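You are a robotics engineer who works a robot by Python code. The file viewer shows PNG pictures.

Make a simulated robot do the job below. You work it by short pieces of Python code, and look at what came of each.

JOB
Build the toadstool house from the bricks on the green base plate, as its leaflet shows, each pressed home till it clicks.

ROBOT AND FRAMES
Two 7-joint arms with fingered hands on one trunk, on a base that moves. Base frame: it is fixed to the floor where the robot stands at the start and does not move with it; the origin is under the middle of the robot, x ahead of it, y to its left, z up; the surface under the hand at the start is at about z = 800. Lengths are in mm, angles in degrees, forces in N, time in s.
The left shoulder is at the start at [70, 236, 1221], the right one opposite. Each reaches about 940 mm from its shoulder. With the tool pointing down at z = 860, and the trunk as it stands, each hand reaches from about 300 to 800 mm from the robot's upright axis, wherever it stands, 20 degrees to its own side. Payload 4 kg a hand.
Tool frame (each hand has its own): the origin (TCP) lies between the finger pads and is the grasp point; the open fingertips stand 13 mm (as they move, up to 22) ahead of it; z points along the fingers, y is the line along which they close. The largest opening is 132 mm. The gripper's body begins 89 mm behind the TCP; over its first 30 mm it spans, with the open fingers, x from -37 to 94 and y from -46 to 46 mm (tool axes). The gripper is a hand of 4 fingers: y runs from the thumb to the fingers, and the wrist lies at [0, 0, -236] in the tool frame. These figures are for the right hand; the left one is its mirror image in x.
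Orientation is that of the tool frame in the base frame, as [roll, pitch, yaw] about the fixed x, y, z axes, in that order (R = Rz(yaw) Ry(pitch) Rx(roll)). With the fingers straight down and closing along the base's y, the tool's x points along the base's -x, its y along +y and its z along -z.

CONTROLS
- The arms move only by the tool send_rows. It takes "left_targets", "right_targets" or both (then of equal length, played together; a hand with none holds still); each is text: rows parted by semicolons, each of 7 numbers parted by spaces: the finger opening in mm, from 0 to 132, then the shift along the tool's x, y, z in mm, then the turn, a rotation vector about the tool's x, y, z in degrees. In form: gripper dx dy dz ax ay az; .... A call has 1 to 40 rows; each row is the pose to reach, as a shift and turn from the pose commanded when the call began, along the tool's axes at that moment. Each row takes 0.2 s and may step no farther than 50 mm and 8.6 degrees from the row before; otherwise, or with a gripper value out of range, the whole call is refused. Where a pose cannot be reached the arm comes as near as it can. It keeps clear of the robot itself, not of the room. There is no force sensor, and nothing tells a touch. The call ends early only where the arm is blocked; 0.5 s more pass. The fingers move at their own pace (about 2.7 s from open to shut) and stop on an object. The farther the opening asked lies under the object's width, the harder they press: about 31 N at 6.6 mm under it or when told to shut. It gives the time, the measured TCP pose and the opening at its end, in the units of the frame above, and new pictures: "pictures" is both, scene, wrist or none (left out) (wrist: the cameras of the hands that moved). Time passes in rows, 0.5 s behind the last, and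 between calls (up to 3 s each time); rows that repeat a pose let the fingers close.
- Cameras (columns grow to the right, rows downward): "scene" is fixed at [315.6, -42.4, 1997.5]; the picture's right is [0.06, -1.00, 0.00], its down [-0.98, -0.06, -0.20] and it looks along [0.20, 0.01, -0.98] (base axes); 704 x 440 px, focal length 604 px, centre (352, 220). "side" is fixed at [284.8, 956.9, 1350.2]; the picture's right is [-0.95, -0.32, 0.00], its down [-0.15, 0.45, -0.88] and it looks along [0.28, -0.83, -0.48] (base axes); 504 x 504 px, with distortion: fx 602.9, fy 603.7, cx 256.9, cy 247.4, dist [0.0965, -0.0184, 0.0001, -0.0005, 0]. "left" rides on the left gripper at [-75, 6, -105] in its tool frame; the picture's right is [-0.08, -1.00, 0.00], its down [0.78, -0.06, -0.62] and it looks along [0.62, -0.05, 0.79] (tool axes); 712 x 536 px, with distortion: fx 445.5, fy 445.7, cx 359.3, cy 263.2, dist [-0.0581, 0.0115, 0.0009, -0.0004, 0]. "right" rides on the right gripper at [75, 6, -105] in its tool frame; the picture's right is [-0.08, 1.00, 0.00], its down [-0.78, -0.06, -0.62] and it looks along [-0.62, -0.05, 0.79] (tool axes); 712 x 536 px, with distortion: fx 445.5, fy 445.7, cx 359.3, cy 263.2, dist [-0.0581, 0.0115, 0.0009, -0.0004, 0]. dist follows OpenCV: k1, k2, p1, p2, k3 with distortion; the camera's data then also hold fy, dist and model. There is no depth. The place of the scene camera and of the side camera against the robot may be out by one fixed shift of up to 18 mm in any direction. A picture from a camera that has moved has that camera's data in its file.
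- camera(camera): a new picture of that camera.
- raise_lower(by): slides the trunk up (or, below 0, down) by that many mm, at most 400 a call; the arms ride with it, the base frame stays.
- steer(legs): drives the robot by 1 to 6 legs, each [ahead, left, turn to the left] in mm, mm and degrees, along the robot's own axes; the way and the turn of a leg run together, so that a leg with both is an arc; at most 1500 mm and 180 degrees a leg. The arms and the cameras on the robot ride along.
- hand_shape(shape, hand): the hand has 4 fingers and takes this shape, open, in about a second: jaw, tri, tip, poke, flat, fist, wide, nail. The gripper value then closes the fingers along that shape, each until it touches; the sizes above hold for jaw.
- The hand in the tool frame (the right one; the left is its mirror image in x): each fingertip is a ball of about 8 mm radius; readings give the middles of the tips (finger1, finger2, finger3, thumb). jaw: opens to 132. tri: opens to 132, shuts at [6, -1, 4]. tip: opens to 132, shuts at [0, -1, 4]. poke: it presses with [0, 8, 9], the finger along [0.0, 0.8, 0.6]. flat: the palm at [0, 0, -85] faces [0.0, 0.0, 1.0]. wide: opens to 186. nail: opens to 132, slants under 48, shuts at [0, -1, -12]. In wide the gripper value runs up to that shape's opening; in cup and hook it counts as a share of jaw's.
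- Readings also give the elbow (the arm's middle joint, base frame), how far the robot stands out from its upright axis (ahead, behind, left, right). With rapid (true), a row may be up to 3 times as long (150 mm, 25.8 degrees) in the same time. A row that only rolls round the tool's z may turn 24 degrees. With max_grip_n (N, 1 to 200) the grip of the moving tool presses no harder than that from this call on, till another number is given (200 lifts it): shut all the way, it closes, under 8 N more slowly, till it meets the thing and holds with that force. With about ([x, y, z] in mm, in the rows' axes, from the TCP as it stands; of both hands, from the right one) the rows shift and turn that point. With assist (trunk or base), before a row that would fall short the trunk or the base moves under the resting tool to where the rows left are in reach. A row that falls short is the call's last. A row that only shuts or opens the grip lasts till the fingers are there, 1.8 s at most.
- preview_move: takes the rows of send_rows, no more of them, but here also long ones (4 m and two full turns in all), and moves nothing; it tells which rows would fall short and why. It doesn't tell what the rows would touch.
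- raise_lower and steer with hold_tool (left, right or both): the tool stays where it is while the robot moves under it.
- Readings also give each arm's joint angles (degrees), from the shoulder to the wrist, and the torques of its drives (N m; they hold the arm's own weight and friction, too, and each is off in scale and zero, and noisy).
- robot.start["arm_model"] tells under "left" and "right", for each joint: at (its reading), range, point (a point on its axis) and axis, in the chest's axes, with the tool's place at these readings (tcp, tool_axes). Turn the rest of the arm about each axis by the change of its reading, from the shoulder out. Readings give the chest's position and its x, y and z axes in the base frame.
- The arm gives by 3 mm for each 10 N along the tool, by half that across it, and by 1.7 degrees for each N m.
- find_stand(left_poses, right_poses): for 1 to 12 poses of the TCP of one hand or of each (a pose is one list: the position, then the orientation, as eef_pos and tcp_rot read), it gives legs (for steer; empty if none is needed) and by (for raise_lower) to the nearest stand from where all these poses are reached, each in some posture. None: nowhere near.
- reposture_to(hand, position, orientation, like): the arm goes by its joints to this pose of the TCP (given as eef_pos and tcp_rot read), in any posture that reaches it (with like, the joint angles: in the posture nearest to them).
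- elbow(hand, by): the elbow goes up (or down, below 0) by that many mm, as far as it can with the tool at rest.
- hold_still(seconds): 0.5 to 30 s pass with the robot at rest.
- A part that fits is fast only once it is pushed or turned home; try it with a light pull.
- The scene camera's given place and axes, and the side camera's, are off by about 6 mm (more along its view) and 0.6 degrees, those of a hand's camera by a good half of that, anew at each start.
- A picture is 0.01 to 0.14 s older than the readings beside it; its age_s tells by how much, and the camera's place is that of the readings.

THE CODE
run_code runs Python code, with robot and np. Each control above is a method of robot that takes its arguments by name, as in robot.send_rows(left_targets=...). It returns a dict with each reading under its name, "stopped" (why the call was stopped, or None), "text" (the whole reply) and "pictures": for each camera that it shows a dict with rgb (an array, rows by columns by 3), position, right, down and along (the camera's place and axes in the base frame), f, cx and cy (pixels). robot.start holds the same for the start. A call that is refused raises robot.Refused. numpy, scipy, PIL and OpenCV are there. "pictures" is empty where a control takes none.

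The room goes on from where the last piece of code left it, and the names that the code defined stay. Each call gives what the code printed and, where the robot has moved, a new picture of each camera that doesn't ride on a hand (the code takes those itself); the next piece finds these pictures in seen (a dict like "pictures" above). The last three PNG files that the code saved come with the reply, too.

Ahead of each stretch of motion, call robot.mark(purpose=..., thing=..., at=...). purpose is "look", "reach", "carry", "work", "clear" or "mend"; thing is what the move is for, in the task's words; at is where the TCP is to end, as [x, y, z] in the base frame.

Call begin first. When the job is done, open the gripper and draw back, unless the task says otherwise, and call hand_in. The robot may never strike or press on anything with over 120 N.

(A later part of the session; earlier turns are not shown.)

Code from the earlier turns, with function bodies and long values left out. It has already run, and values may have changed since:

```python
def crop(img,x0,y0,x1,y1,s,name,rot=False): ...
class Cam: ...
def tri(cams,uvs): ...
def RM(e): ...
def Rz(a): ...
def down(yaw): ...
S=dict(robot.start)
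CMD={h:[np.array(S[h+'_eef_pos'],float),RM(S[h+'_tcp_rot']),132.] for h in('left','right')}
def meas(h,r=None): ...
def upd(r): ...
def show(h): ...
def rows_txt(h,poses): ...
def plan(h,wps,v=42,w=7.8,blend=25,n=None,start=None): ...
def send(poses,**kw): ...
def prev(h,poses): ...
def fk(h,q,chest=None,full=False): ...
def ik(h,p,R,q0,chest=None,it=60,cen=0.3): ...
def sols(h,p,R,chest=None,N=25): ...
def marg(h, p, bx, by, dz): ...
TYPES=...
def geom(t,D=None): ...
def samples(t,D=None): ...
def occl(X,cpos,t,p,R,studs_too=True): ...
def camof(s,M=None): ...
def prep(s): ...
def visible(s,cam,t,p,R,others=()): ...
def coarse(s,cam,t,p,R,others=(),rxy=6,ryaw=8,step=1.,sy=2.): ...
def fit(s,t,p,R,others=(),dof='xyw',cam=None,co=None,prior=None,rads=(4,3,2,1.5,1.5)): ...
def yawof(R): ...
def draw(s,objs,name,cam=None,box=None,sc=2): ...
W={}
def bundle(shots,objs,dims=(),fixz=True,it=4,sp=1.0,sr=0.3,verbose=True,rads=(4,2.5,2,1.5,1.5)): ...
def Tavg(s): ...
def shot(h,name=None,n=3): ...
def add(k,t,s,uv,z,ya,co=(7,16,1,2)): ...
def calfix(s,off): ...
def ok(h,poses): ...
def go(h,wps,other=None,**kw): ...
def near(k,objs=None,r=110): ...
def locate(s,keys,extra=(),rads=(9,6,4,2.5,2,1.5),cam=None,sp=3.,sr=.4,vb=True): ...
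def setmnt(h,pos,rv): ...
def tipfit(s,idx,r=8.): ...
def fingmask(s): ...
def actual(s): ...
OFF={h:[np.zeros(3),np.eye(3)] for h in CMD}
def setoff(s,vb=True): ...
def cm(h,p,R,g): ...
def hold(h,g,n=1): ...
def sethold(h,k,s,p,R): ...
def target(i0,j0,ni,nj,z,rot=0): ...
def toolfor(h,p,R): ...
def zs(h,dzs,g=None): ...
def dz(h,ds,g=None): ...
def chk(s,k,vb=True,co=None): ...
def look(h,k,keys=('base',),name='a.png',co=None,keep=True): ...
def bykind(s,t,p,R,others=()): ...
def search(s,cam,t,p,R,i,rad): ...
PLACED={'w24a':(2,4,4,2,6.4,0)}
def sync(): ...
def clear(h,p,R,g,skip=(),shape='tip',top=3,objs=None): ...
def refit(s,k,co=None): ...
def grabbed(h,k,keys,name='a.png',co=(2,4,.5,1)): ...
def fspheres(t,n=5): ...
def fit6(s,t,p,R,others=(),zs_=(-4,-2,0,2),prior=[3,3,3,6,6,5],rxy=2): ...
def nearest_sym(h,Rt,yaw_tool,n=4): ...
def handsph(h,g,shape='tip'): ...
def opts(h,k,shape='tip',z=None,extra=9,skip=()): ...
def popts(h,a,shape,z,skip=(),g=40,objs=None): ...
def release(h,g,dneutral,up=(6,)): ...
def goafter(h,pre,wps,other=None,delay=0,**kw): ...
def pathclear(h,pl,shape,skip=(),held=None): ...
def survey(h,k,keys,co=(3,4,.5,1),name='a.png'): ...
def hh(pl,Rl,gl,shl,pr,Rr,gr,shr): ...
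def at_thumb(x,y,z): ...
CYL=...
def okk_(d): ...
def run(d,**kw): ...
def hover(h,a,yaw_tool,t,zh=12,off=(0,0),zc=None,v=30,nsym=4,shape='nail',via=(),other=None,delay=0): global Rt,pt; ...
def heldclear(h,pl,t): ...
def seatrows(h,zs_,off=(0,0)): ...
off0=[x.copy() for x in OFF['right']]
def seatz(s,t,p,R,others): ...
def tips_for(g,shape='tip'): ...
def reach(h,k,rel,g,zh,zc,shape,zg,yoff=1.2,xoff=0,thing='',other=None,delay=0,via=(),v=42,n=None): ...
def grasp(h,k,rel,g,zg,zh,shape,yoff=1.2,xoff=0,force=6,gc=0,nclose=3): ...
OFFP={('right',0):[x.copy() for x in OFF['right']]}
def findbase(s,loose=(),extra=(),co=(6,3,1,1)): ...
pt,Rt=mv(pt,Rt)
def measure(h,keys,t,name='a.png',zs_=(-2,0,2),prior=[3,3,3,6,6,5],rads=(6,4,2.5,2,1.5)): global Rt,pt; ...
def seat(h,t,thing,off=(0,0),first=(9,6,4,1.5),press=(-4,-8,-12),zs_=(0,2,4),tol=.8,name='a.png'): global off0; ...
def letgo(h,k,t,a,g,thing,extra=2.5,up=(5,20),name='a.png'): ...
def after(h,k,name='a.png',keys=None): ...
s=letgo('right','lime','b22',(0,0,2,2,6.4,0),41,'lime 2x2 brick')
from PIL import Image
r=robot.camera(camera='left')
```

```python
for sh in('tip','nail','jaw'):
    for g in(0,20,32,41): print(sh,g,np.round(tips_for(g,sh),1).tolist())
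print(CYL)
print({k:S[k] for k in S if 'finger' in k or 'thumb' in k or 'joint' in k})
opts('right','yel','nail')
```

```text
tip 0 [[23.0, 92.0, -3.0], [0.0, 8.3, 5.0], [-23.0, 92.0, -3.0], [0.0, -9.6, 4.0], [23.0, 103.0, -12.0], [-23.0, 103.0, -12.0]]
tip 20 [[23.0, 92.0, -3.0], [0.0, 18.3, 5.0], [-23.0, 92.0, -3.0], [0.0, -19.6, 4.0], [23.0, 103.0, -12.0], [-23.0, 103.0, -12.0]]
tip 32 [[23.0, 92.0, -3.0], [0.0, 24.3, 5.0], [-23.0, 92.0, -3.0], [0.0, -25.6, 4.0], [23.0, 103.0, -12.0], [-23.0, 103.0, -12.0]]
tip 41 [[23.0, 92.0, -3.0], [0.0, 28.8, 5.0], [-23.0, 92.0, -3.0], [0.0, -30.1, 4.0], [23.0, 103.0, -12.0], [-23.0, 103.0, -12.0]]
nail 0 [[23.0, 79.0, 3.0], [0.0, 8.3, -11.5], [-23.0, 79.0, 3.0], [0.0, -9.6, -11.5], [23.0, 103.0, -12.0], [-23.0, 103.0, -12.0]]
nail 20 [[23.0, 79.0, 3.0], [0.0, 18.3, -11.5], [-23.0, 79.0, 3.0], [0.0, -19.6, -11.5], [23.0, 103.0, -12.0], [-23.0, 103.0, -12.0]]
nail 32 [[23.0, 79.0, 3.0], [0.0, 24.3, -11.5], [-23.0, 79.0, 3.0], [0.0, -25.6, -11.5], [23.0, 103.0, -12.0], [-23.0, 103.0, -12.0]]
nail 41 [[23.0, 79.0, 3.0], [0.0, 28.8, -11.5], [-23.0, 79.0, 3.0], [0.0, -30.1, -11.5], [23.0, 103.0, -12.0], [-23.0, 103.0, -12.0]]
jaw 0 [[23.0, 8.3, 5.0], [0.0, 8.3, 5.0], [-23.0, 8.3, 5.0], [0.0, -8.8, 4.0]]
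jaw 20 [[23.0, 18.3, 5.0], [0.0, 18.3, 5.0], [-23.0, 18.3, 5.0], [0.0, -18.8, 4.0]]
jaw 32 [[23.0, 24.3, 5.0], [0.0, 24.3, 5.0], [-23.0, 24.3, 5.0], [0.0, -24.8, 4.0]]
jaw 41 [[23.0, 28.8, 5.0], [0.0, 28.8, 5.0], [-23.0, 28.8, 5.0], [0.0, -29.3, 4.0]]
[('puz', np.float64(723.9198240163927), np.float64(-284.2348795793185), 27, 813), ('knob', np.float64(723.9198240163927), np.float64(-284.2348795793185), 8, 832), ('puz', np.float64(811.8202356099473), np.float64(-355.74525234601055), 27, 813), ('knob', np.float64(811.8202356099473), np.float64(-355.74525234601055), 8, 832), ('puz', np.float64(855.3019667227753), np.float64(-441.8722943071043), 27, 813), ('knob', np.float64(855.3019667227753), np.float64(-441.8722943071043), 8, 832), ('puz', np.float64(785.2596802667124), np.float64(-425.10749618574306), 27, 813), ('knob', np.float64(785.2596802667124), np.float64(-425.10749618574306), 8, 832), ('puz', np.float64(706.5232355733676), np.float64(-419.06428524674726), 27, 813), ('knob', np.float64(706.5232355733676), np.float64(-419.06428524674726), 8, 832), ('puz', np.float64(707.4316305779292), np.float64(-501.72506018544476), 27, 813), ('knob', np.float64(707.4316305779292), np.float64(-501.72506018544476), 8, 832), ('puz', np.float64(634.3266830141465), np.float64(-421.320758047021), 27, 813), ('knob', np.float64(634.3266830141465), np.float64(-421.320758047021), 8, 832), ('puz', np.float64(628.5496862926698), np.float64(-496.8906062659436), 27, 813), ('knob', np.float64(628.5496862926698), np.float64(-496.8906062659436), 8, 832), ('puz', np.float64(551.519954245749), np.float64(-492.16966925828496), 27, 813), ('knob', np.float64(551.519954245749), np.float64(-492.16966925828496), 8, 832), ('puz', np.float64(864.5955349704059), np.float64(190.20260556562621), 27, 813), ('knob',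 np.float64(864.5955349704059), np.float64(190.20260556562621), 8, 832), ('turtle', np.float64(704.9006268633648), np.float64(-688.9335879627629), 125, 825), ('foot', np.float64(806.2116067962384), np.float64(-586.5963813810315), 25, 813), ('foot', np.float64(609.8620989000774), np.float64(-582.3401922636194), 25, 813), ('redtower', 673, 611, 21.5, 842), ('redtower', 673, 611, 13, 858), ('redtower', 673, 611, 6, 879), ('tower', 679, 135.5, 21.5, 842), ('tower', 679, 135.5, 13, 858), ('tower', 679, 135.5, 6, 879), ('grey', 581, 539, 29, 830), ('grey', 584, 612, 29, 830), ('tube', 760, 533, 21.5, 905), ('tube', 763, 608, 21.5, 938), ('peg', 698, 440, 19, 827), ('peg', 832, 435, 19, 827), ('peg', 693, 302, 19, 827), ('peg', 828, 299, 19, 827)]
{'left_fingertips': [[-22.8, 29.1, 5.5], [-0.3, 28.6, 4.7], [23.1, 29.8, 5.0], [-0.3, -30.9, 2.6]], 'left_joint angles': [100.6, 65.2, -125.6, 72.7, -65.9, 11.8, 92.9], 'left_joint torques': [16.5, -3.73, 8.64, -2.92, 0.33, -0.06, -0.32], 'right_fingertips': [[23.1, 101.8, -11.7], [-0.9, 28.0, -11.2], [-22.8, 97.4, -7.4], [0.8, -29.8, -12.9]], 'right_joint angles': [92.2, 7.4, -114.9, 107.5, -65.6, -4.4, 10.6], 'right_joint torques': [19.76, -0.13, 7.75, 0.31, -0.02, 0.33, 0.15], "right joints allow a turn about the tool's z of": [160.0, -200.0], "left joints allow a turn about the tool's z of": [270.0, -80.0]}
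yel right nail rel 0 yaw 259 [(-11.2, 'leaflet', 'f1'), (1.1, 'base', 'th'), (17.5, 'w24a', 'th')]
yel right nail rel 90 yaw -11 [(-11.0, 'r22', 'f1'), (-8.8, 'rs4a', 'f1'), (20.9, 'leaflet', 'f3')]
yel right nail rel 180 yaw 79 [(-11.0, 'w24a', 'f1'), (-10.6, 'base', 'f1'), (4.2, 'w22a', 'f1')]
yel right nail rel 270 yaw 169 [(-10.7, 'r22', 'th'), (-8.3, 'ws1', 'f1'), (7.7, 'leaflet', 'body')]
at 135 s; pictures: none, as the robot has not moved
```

```python
def boxdist(t,p,R,skip=()):
    V=geom(t)[0]; a,b=V[:,0].max(),V[:,1].max()
    X=np.array([(x,y,0) for x in np.linspace(-a,a,9) for y in np.linspace(-b,b,7)])@R.T+p; w=(99,'')
    for k,(t2,pk,Rk) in W.items():
        if k in skip or np.linalg.norm(pk-p)>170: continue
        V2=geom(t2)[0]; x=(X-pk)@Rk; d=np.linalg.norm(np.maximum(np.c_[np.abs(x[:,0])-V2[:,0].max(),np.abs(x[:,1])-V2[:,1].max()],0),axis=1).min()
        w=min(w,(round(float(d),1),k))
    for n,cx,cy,cr,cz in CYL:
        w=min(w,(round(float(np.hypot(X[:,0]-cx,X[:,1]-cy).min()-cr),1),n))
    return w
res=[]
t,p0,R0=W['yel']
for x in range(670,765,6):
  for y in range(-215,-70,6):
    for dy in(-20,-10,0,10,20):
        p=np.array([x,y,800.]); R=R0@Rz(dy)
        if boxdist(t,p,R,['yel'])[0]<8: continue
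        for rel in(90,180,270):
            ya=(yawof(R)+rel+100)%360-100
            c=clear('right',p+[0,0,-3],down(ya),41,skip=['yel'],shape='nail',top=1)[0]
            if c[0]>3: res.append((round(np.linalg.norm(p-p0)),x,y,dy,round(ya),c))
res.sort(); 
for r_ in res[:30]: print(r_)
print(max(res,key=lambda r:r[5][0]))
```

```text
(32, 718, -107, -20, 149, (5.0, 'base', 'f3'))
(33, 712, -107, -20, 149, (5.2, 'base', 'f3'))
(35, 706, -107, -20, 149, (5.4, 'base', 'f3'))
(35, 706, -107, -10, 159, (5.9, 'r22', 'th'))
(37, 694, -101, 0, 169, (4.8, 'ws1', 'f1'))
(38, 700, -107, -20, 149, (5.6, 'base', 'f3'))
(38, 700, -107, -10, 159, (7.2, 'r22', 'th'))
(38, 718, -113, -20, 149, (4.8, 'ws1', 'f1'))
(39, 712, -113, -20, 149, (10.0, 'ws1', 'f1'))
(41, 706, -113, -20, 149, (10.8, 'base', 'f3'))
(41, 706, -113, -10, 159, (4.0, 'ws1', 'f1'))
(42, 694, -107, 0, 169, (4.9, 'ws1', 'f1'))
(43, 700, -113, -20, 149, (8.9, 'base', 'f2'))
(43, 700, -113, -10, 159, (9.3, 'ws1', 'f1'))
(45, 712, -119, -20, 149, (7.2, 'ws1', 'f1'))
(46, 706, -119, -20, 149, (12.4, 'ws1', 'f1'))
(47, 694, -113, 0, 169, (3.9, 'ws1', 'f1'))
(49, 700, -119, -20, 149, (11.4, 'base', 'f2'))
(49, 700, -119, -10, 159, (6.4, 'ws1', 'f1'))
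(51, 712, -125, -20, 149, (4.6, 'ws1', 'f1'))
(52, 694, -119, -10, 159, (11.7, 'ws1', 'f1'))
(52, 706, -125, -20, 149, (10.3, 'ws1', 'f1'))
(54, 700, -125, -20, 149, (14.7, 'base', 'f2'))
(54, 700, -125, -10, 159, (4.2, 'ws1', 'f1'))
(57, 694, -125, -10, 159, (9.9, 'ws1', 'f1'))
(57, 712, -131, -20, 149, (3.7, 'ws1', 'f1'))
(58, 706, -131, -20, 149, (9.6, 'ws1', 'f1'))
(60, 700, -131, -20, 149, (15.6, 'ws1', 'f1'))
(60, 700, -131, -10, 159, (3.9, 'ws1', 'f1'))
(62, 694, -131, -10, 159, (9.7, 'ws1', 'f1'))
(103, 688, -173, -20, -31, (21.5, 'leaflet', 'f3'))
at 135 s; pictures: none, as the robot has not moved
```

```python
s=shot('right'); print(s.keys()); Image.fromarray(np.uint8(s['rgb'])).resize((1424,1072),Image.LANCZOS).save('a.png'); print(s['tips'])
```

```text
dict_keys(['h', 'p', 'id', 'T', 'cmd', 'tips', 'g', 'Traw'])
Traceback (most recent call last):
  File "code84", line 1, in <module>
    s=shot('right'); print(s.keys()); Image.fromarray(np.uint8(s['rgb'])).resize((1424,1072),Image.LANCZOS).save('a.png'); print(s['tips'])
                                                               ~^^^^^^^
KeyError: 'rgb'
at 135 s; pictures: none, as the robot has not moved
```

```python
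Image.fromarray(np.uint8(np.clip(s['p']['rgb'],0,255))).resize((1424,1072),Image.LANCZOS).save('a.png'); print(s['tips'])
```

```text
[[ 23.1 101.8 -11.7]
 [ -0.9  28.  -11.2]
 [-22.8  97.4  -7.4]
 [  0.8 -29.8 -12.9]]
at 135 s; pictures: a.png
```

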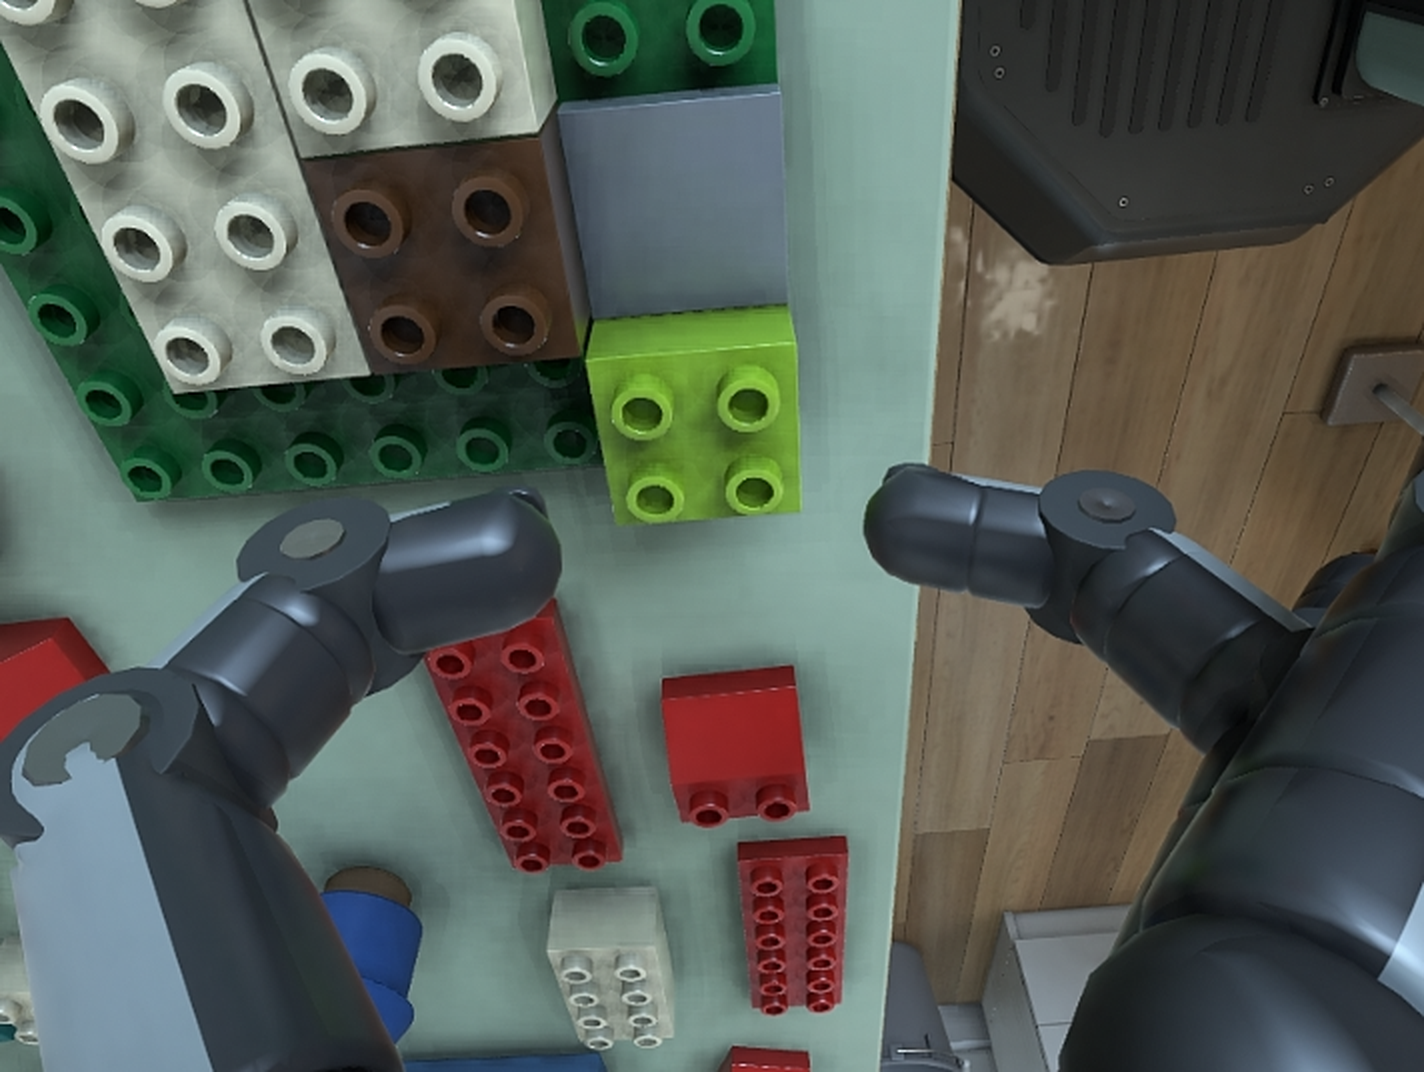

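```python
def grasprows(h,k,rel,g,zg,zh,yoff=1.2,xoff=0,gc=0,nclose=3):
    t,p,R=W[k]; Rg=down(yawof(R)+rel); pg=p+Rg@np.array([xoff,yoff,0])
    z=[zg+(zh-zg)*u for u in(.66,.28,.05,0)]
    pl=[cm(h,pg+[0,0,zz],Rg,g) for zz in z]; pl+=[(pl[-1][0],pl[-1][1],gc)]*nclose
    return pl
pL=grasprows('left','br_b',0,42,21.7,66,yoff=-1.5,gc=24,nclose=2)
pathclear('left',pL[:4],'jaw',skip=['br_b'])
Rd=down(160); pd=W['yel'][1]+Rd@np.array([-0.8,29.8,0]); print(pd, clear('right',pd+[0,0,4],Rd,41,skip=['yel'],shape='nail'))
p0,R0,g=CMD['right']
pR=plan('right',[(np.r_[p0[:2],862],R0,41),cm('right',np.r_[pd[:2],862],Rd,41),cm('right',np.r_[pd[:2],842],Rd,41)],blend=18)
pathclear('right',pR,'nail'); print(len(pR),len(pL))
robot.mark(purpose='reach',thing='second brown 2x2 brick (left hand); the right hand goes to the yellow plate',at=[float(W['br_b'][1][0]),float(W['br_b'][1][1]),821.7])
r=run({'left':pL,'right':pR},max_grip_n=200)
s=grabbed('left','br_b',['wtile'] if False else [],name='a.png') if False else None
sL=shot('left'); print(sL['tips'])
Image.fromarray(np.uint8(np.clip(sL['p']['rgb'],0,255))).save('a.png')
sR=survey('right','yel',['base','w24a','w22a','br_a'],name='b.png')
```

```text
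path clearance (5.4, 'tube', 'f2', array([673., 542., 823.]))
[ 710.05 -102.71  800.  ] [(4.4, 'ws1', 'f1'), (5.2, 'r22', 'th'), (13.3, 'base', 'f3')]
path clearance (15.1, 'ws1', 'f1', array([ 709., -104.,  842.]))
12 6
left t 137.9 pos [671.1 541.1 820.6] err [-1.95 -0.72 -2.18] rot err [-0.37 -0.1  -0.08] grip 25.2 stopped None
right t 137.9 pos [ 709.9 -104.5  840.8] err [ 1.03 -0.12 -1.08] rot err [-0.35 -0.19 -0.11] grip 40.5 stopped None
[[-22.6  19.    5.9]
 [  0.8  26.5   4.7]
 [ 23.   17.6   4.9]
 [  0.1 -20.5   3.2]]
locate n 1381 / 1476 rms 0.50 shift [ 1.33  2.   -0.03 -0.2   0.09  0.1 ] mount [  75.86    4.57 -105.17] [-0.27 -0.02 -0.12]
actual [ 710.23 -103.02  841.36] cmd-actual [-1.36 -1.36  0.53] [ 0.61  0.12 -0.04]
yel moved [-0.12  2.02  0.  ] -0.1 181 0.38
[ 23.1 101.8 -11.7  -0.9  28.  -11.2 -22.2 101.7 -12.4   0.8 -29.8 -12.9]
at 138 s; pictures: scene, side, a.png, b.png
```

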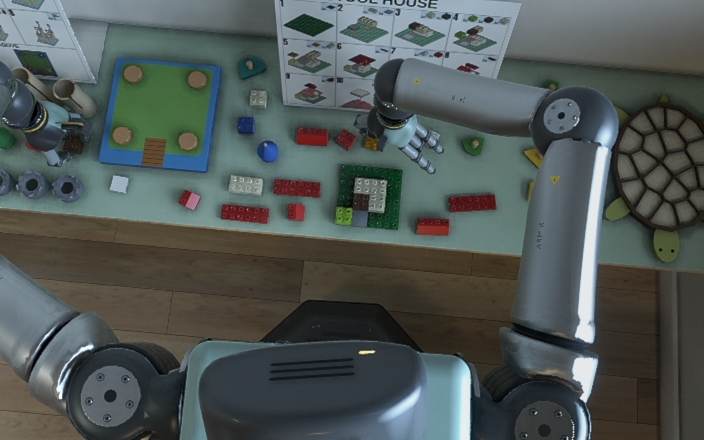

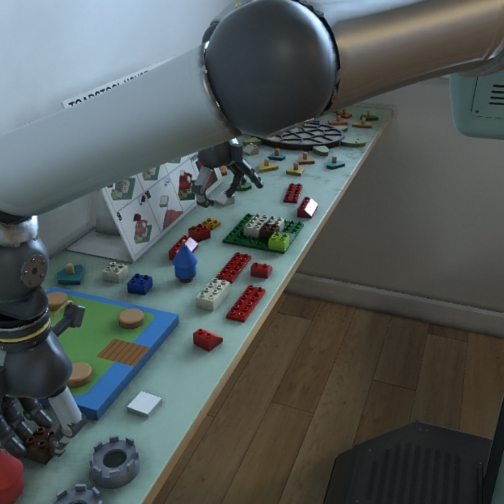

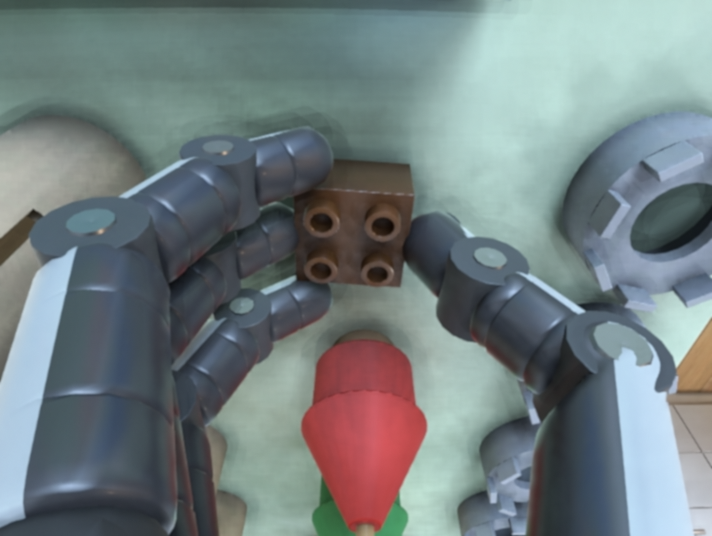

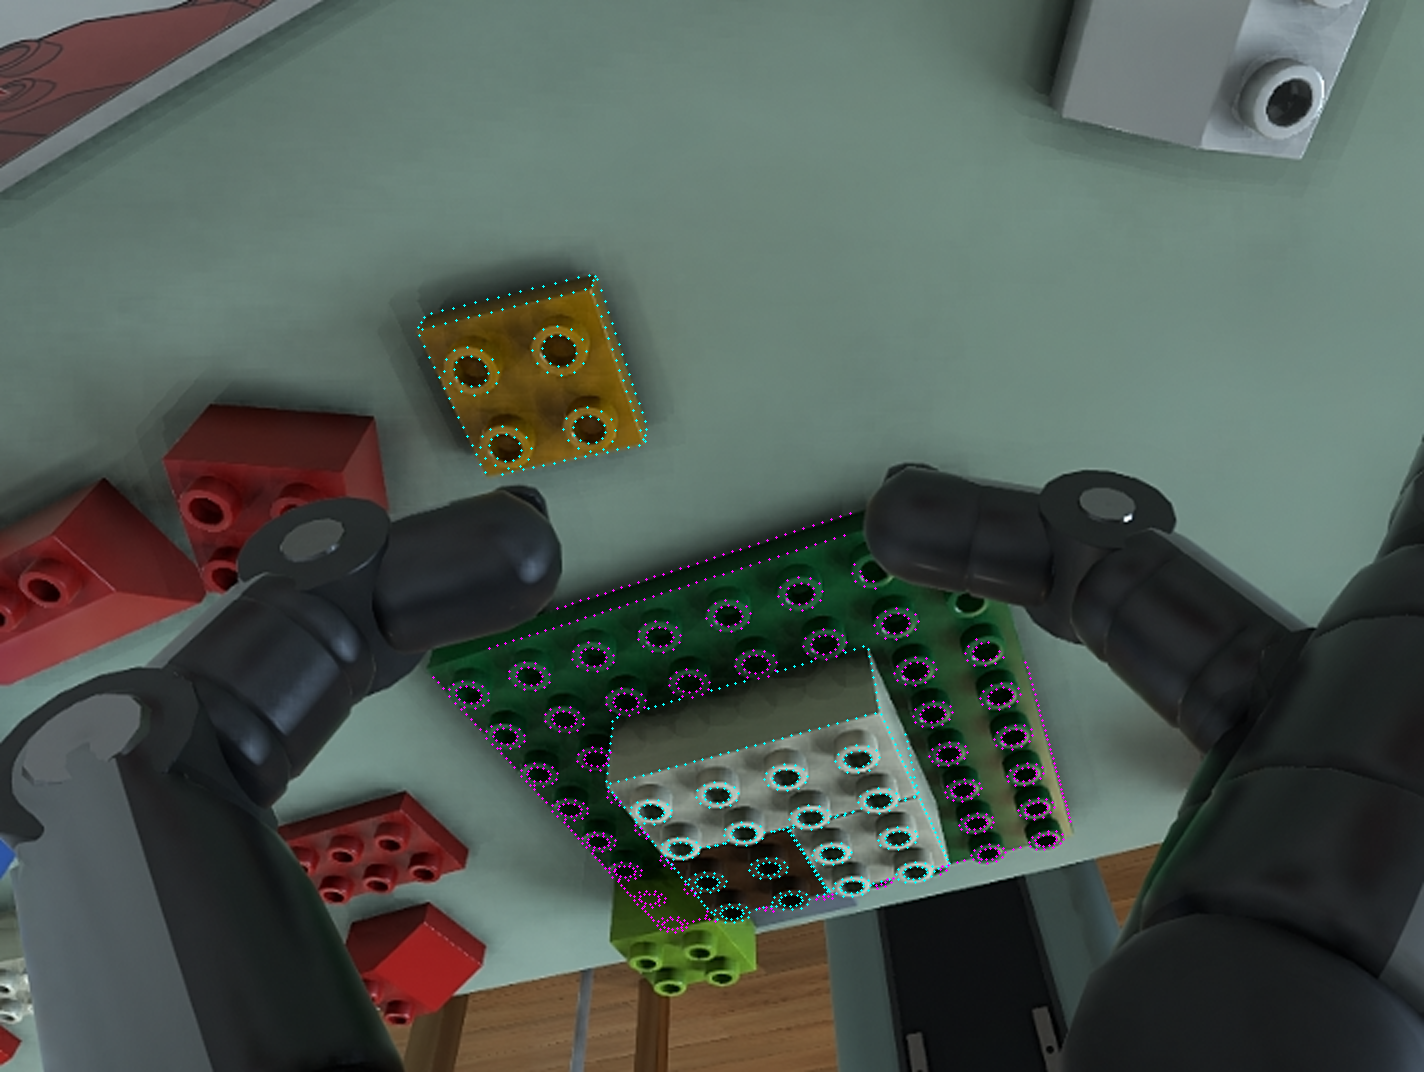

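```python
sh=np.array([0,-1.9,0])
for k in ['base','yel']+list(PLACED): W[k][1]=W[k][1]+sh
sR=survey('right','yel',['base','w24a','w22a','br_a'],name=None)
for k in('r22','ws1','rs4a'): refit(sR,k,co=(4,5,.5,1))
draw(sR,[W[q] for q in('r22','ws1','rs4a','yel')],'b.png',cam=sR['cam'])
best=None
for ya in(156,158,160,162):
    Rd=down(ya); pd=W['yel'][1]+Rd@np.array([-0.8,29.8,0]); print(ya,pd, clear('right',pd+[0,0,4],Rd,41,skip=['yel'],shape='nail'))
```

```text
locate n 1382 / 1476 rms 0.49 shift [ 1.34  0.16 -0.03 -0.21  0.1   0.11] mount [  76.51    6.29 -105.17] [-0.28 -0.02 -0.13]
actual [ 710.23 -104.9   841.36] cmd-actual [-1.36  0.51  0.53] [ 0.62  0.12 -0.05]
yel moved [-0.    0.02  0.  ] 0.02 181 0.38
[ 23.1 101.8 -11.7  -0.9  28.  -11.2 -22.2 101.7 -12.4   0.8 -29.8 -12.9]
r22 moved [-0.22 -0.06  0.  ] 0.38 104 0.4
ws1 moved [-0.15  0.08  0.  ] 0.13 70 0.39
rs4a moved [-0.28 -0.21  0.  ] 0.25 83 0.41
156 [ 708.02 -101.74  800.  ] [(5.6, 'r22', 'th'), (8.5, 'base', 'f3'), (10.9, 'ws1', 'f1')]
158 [ 708.97 -102.17  800.  ] [(5.3, 'r22', 'th'), (7.6, 'ws1', 'f1'), (10.3, 'base', 'f3')]
160 [ 709.93 -102.57  800.  ] [(4.4, 'ws1', 'f1'), (5.0, 'r22', 'th'), (11.8, 'base', 'f3')]
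162 [ 710.9  -102.94  800.  ] [(1.2, 'ws1', 'f1'), (4.8, 'r22', 'th'), (13.4, 'base', 'f3')]
at 138 s; pictures: b.png
```

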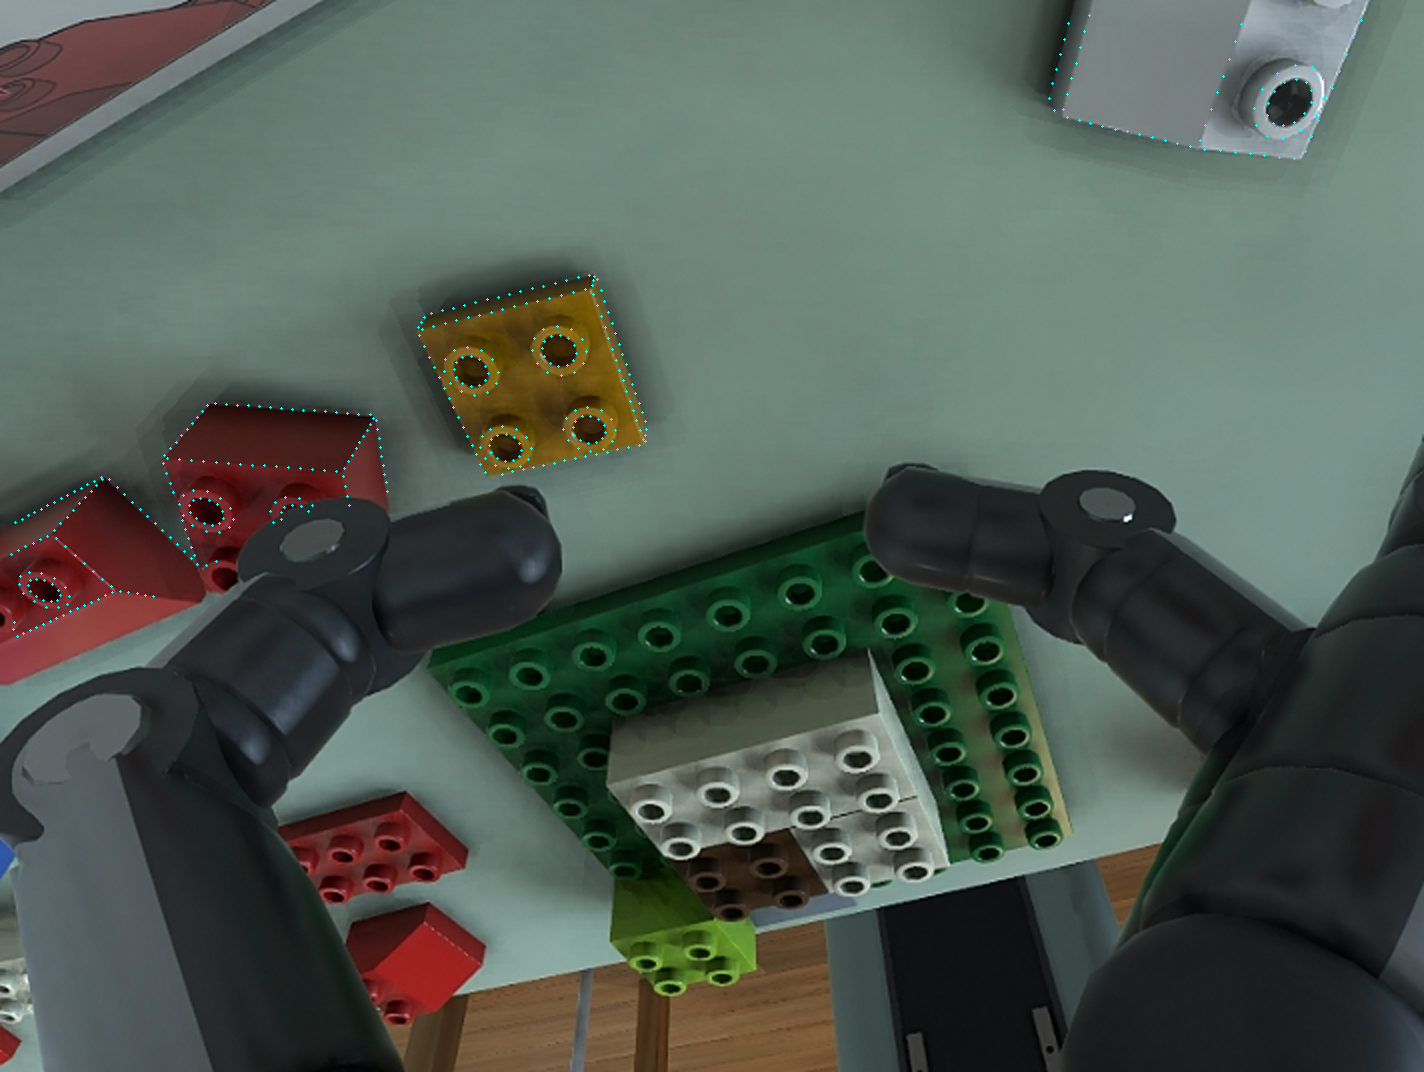

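```python
h='right'; th=np.array([0.8,-29.8,0])
def tp(xy,z,ya): R=down(ya); return cm(h,np.r_[xy,z]-R@th,R,41)
y0=W['yel'][1][:2]; y1=np.array([700.,-121.])
pl=[tp(y0,z,157) for z in(826,812,805.5,803.5)]
pl+=[tp(y0+(y1-y0)*u,803.5,157-9*u) for u in(.12,.37,.65,.9,1)]
pl+=[tp(y1,808,148),tp(y1,817,149)]
Rg=down(152); pl+=[cm(h,np.r_[y1+(Rg@np.array([0,14,0]))[:2],823],Rg,41),cm(h,np.r_[y1+(Rg@np.array([0,1.2,0]))[:2],823],Rg,41)]
pathclear(h,pl,'nail',skip=['yel'])
robot.mark(purpose='work',thing='slide the yellow plate out of its tight spot',at=[700.,-121.,823.])
run({h:pl})
W['yel'][1]=np.r_[y1,800.]; W['yel'][2]=W['yel'][2]@Rz(-5)
sR=shot(h); locate(sR,['base','w24a','w22a','br_a']); setoff(sR); refit(sR,'yel',co=(8,15,1,1.5)); print(W['yel'][1],yawof(W['yel'][2]))
draw(sR,[W[q] for q in('base','yel')],'b.png',cam=sR['cam'])
```

```text
path clearance (5.1, 'r22', 'th', array([ 707., -101.,  804.]))
right t 140.9 pos [ 698.6 -120.9  824.7] err [0.53 0.65 1.17] rot err [-0.17  0.09 -0.05] grip 40.5 stopped None
locate n 1437 / 1537 rms 0.45 shift [ 1.08 -0.73 -0.33 -0.28  0.08  0.  ] mount [  76.6     7.04 -104.87] [-0.33  0.06 -0.02]
actual [ 698.98 -122.13  824.14] cmd-actual [-0.91  0.59 -0.61] [ 0.46 -0.09  0.03]
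yel moved [ 1.2  -1.86  0.  ] -0.4 69 0.49
[ 701.2  -122.86  800.  ] -106.57258996615552
at 141 s; pictures: scene, side, b.png
```

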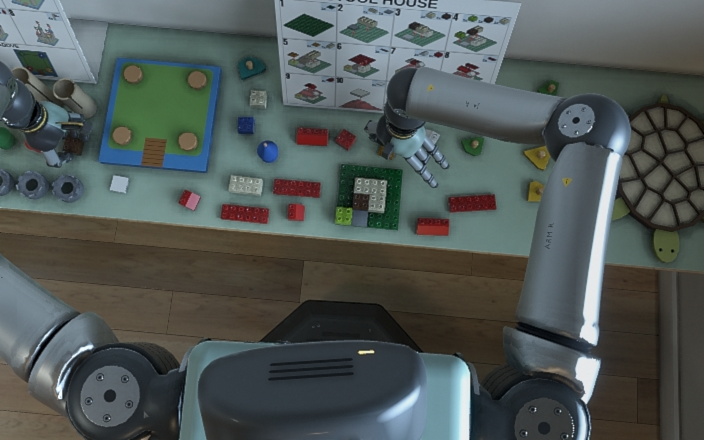

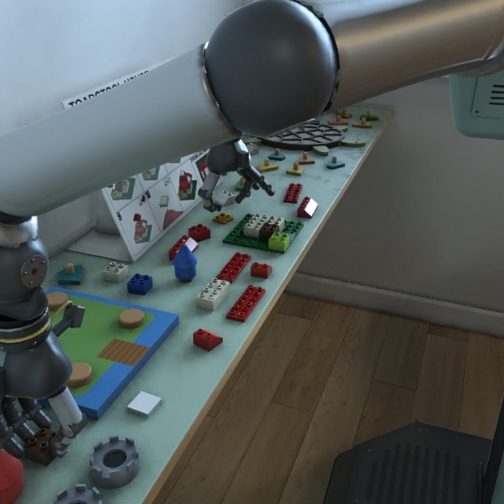

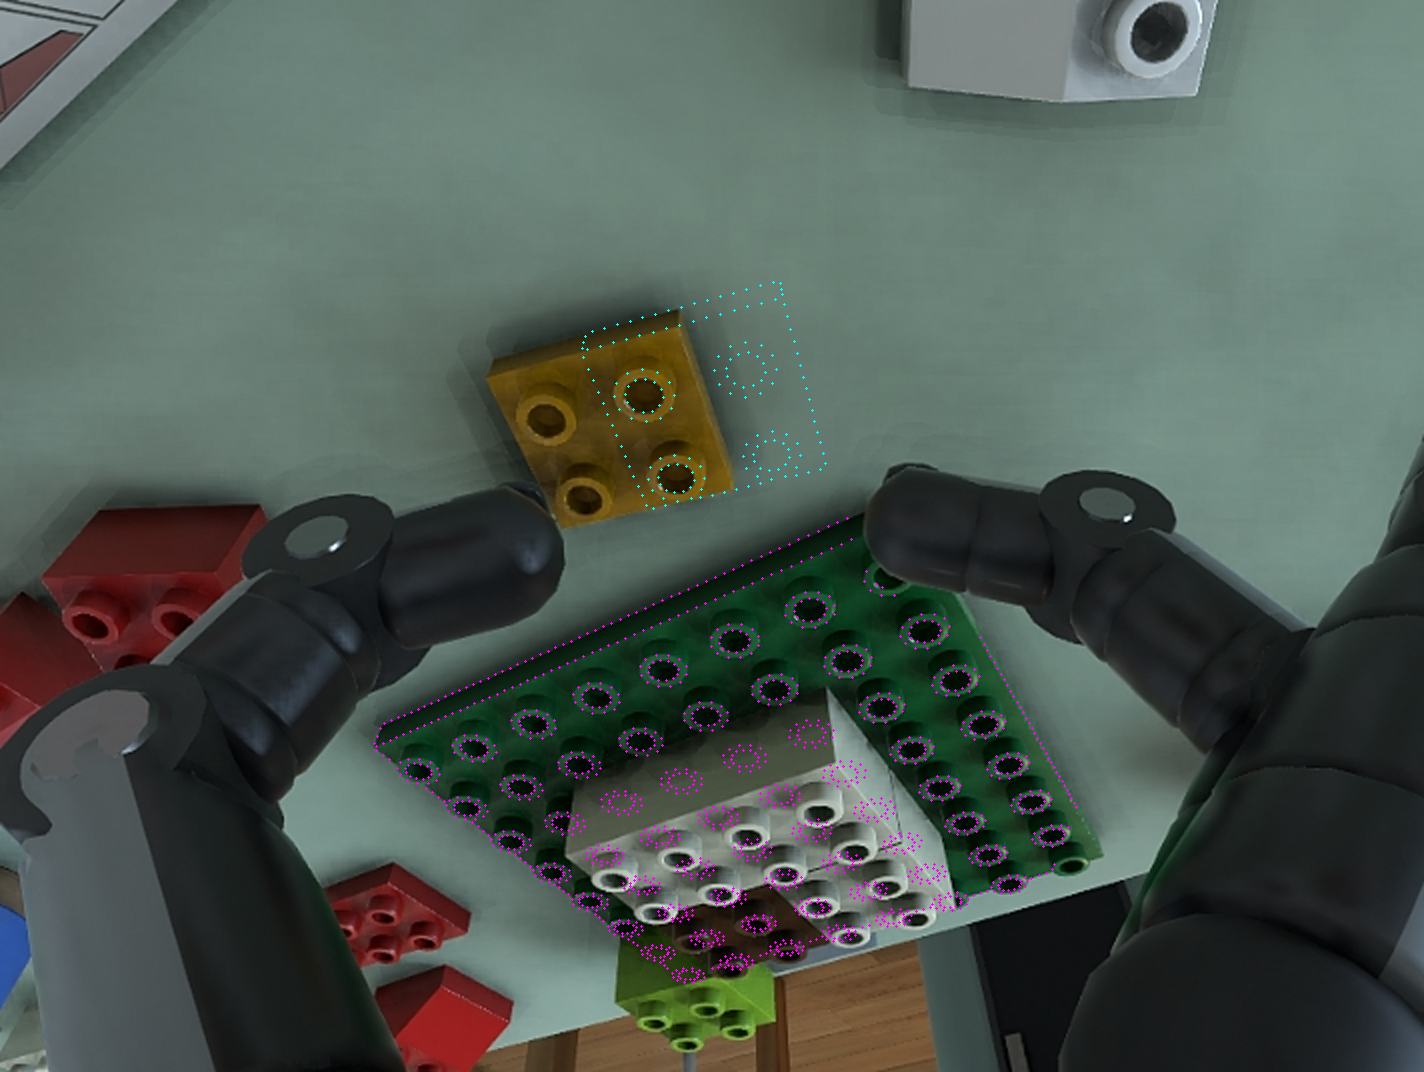

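```python
W['yel'][1]=W['yel'][1]+W['yel'][2]@np.array([-16,0,0]); refit(sR,'yel',co=(3,4,.5,1)); print(W['yel'][1],yawof(W['yel'][2]))
for k in('r22','ws1'): refit(sR,k,co=(3,4,.5,1))
draw(sR,[W[q] for q in('r22','ws1','yel')],'b.png',cam=sR['cam'])
for ya in(154,157,160,163):
  for xo in(0,3):
    for g in (38,41):
        R=down(ya); print(ya,xo,g,clear('right',W['yel'][1]+R@np.array([-xo,1.2,0])+[0,0,-3],R,g,skip=['yel'],shape='nail'))
```

```text
yel moved [0.02 0.03 0.  ] -0.2 175 0.42
[ 705.78 -107.49  800.  ] -106.7764162997846
r22 moved [0.09 0.08 0.  ] -0.08 69 0.38
ws1 moved [ 0.01 -0.16  0.  ] -0.17 50 0.49
154 0 38 [(9.2, 'base', 'f3'), (10.1, 'r22', 'th'), (12.2, 'ws1', 'f1')]
154 0 41 [(9.1, 'r22', 'th'), (9.2, 'base', 'f3'), (12.2, 'ws1', 'f1')]
154 3 38 [(8.0, 'base', 'f3'), (8.8, 'r22', 'th'), (15.1, 'ws1', 'f1')]
154 3 41 [(7.8, 'r22', 'th'), (8.0, 'base', 'f3'), (15.1, 'ws1', 'f1')]
157 0 38 [(8.8, 'ws1', 'f1'), (9.0, 'r22', 'th'), (11.5, 'base', 'f3')]
157 0 41 [(7.9, 'r22', 'th'), (8.8, 'ws1', 'f1'), (11.5, 'base', 'f3')]
157 3 38 [(8.2, 'r22', 'th'), (10.5, 'base', 'f3'), (11.8, 'ws1', 'f1')]
157 3 41 [(7.1, 'r22', 'th'), (10.5, 'base', 'f3'), (11.8, 'ws1', 'f1')]
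160 0 38 [(5.4, 'ws1', 'f1'), (8.3, 'r22', 'th'), (13.7, 'base', 'f3')]
160 0 41 [(5.4, 'ws1', 'f1'), (7.2, 'r22', 'th'), (13.7, 'base', 'f3')]
160 3 38 [(8.1, 'r22', 'th'), (8.4, 'ws1', 'f1'), (12.8, 'base', 'f3')]
160 3 41 [(6.9, 'r22', 'th'), (8.4, 'ws1', 'f1'), (12.8, 'base', 'f3')]
163 0 38 [(2.0, 'ws1', 'f1'), (8.1, 'r22', 'th'), (15.8, 'base', 'f3')]
163 0 41 [(2.0, 'ws1', 'f1'), (7.0, 'r22', 'th'), (15.8, 'base', 'f3')]
163 3 38 [(5.0, 'ws1', 'f1'), (8.5, 'r22', 'th'), (15.0, 'base', 'f3')]
163 3 41 [(5.0, 'ws1', 'f1'), (7.3, 'r22', 'th'), (15.0, 'base', 'f3')]
at 141 s; pictures: b.png
```

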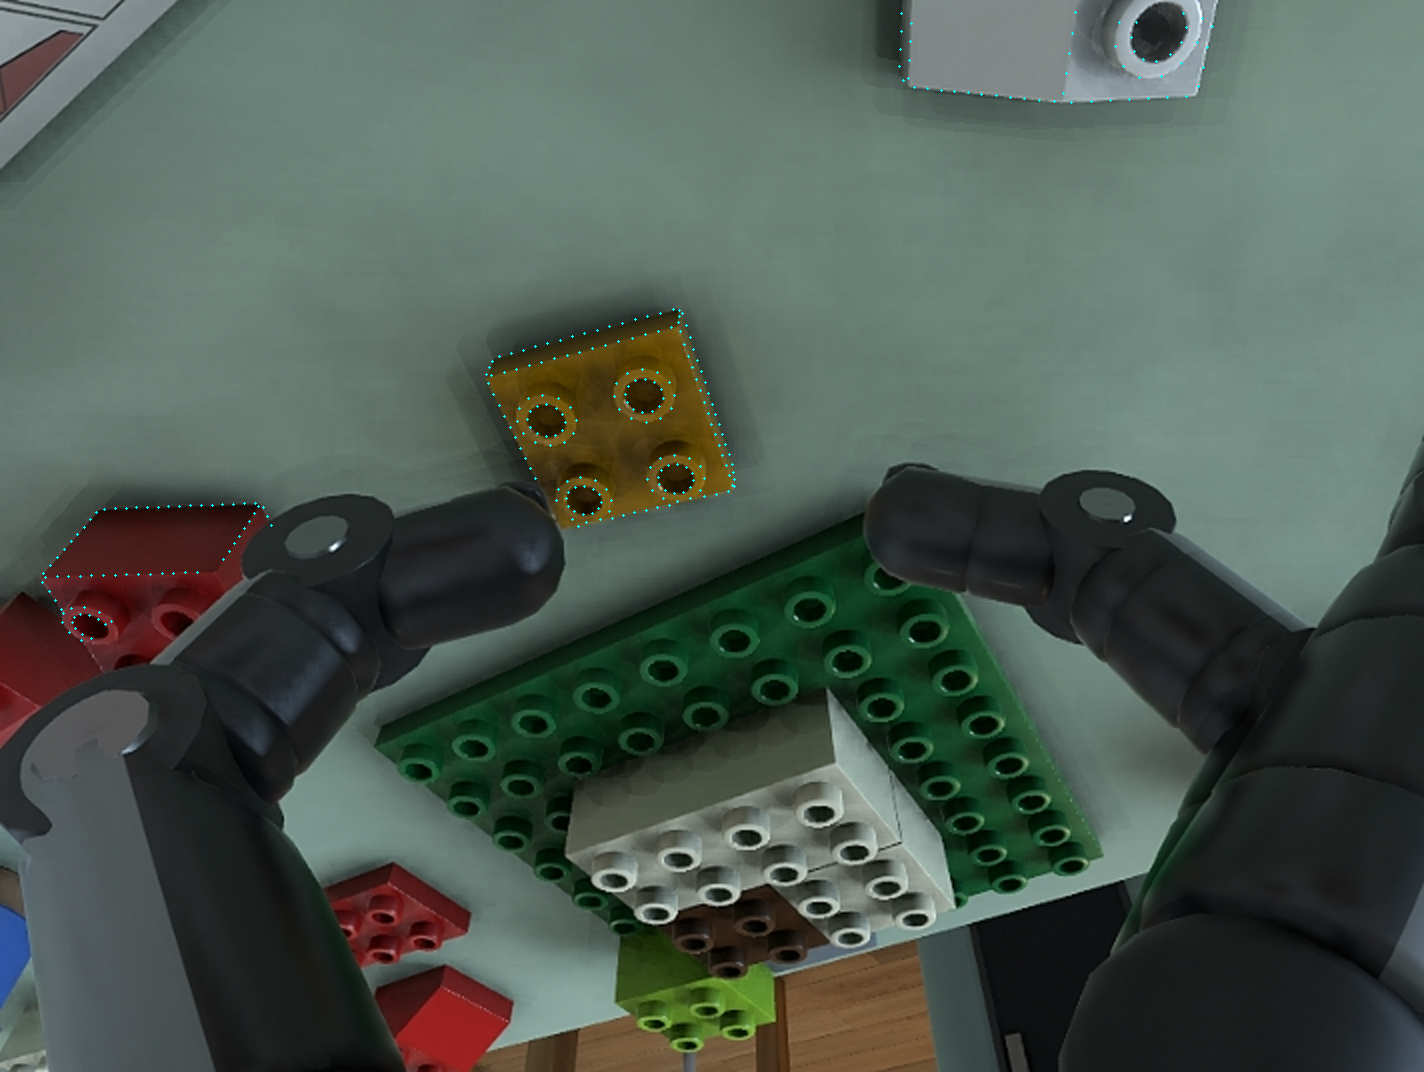

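```python
h='right'; rel=160-yawof(W['yel'][2])
robot.mark(purpose='reach',thing='yellow 2x2 plate',at=[705.,-108.,796.])
t,p,R=W['yel']; Rg=down(160); pg=p+Rg@np.array([-1,1.2,0])
pl=[cm(h,pg+Rg@np.array([0,4,0])+[0,0,22],down(157),41)]+[cm(h,pg+[0,0,z],Rg,41) for z in(15,5,-2,-4.2)]
pathclear(h,pl,'nail',skip=['yel'])
pl+=[(pl[-1][0],pl[-1][1],0)]*3
run({h:pl},max_grip_n=5)
print(S['right_fingertips'])
robot.mark(purpose='carry',thing='yellow 2x2 plate',at=[705.,-108.,820.])
send({h:dz(h,[5,13,21,26])})
s=shot(h); locate(s,['base','w24a','w22a','br_a']); setoff(s); pa,Ra=actual(s)
p2,R2,inf=fit6(s,'p22',pa+Ra@np.array([1,-1.2,1.9]),W['yel'][2]@Rz(-2),zs_=(-3,0,3),rxy=3); print(inf['n'],inf['rms'],p2); sethold(h,'yel',s,p2,R2); print(s['tips'].ravel())
draw(s,[W['base'],['p22',p2,R2]],'b.png',cam=s['cam'])
```

```text
path clearance (6.4, 'ws1', 'f1', array([ 704., -108.,  795.]))
right t 143.3 pos [ 705.1 -107.5  796.3] err [1.58 0.19 1.11] rot err [-0.18 -0.01 -0.23] grip 29.3 stopped None
[[23.1, 101.8, -11.7], [0.1, 20.5, -10.1], [-22.2, 101.7, -12.4], [-0.5, -25.1, -12.0]]
right t 144.6 pos [ 705.5 -107.7  821.2] err [ 1.98 -0.01  0.01] rot err [-0.14  0.08 -0.23] grip 23.8 stopped None
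locate n 1220 / 1306 rms 0.45 shift [ 0.02  0.51  0.11 -0.18  0.1   0.01] mount [  75.14    6.42 -105.31] [-0.25 -0.03 -0.03]
actual [ 704.14 -108.13  821.51] cmd-actual [-0.62  0.44 -0.32] [ 0.32 -0.09  0.12]
146 0.42 [ 704.46 -106.69  819.46]
in hand [-0.19 -1.46  2.05] tilt/yaw [-0.57  0.12 90.15]
[ 22.3  87.8  -0.6  -0.5  19.2 -11.5 -22.7  85.5   0.8   0.  -24.7 -12.9]
at 145 s; pictures: scene, side, b.png
```

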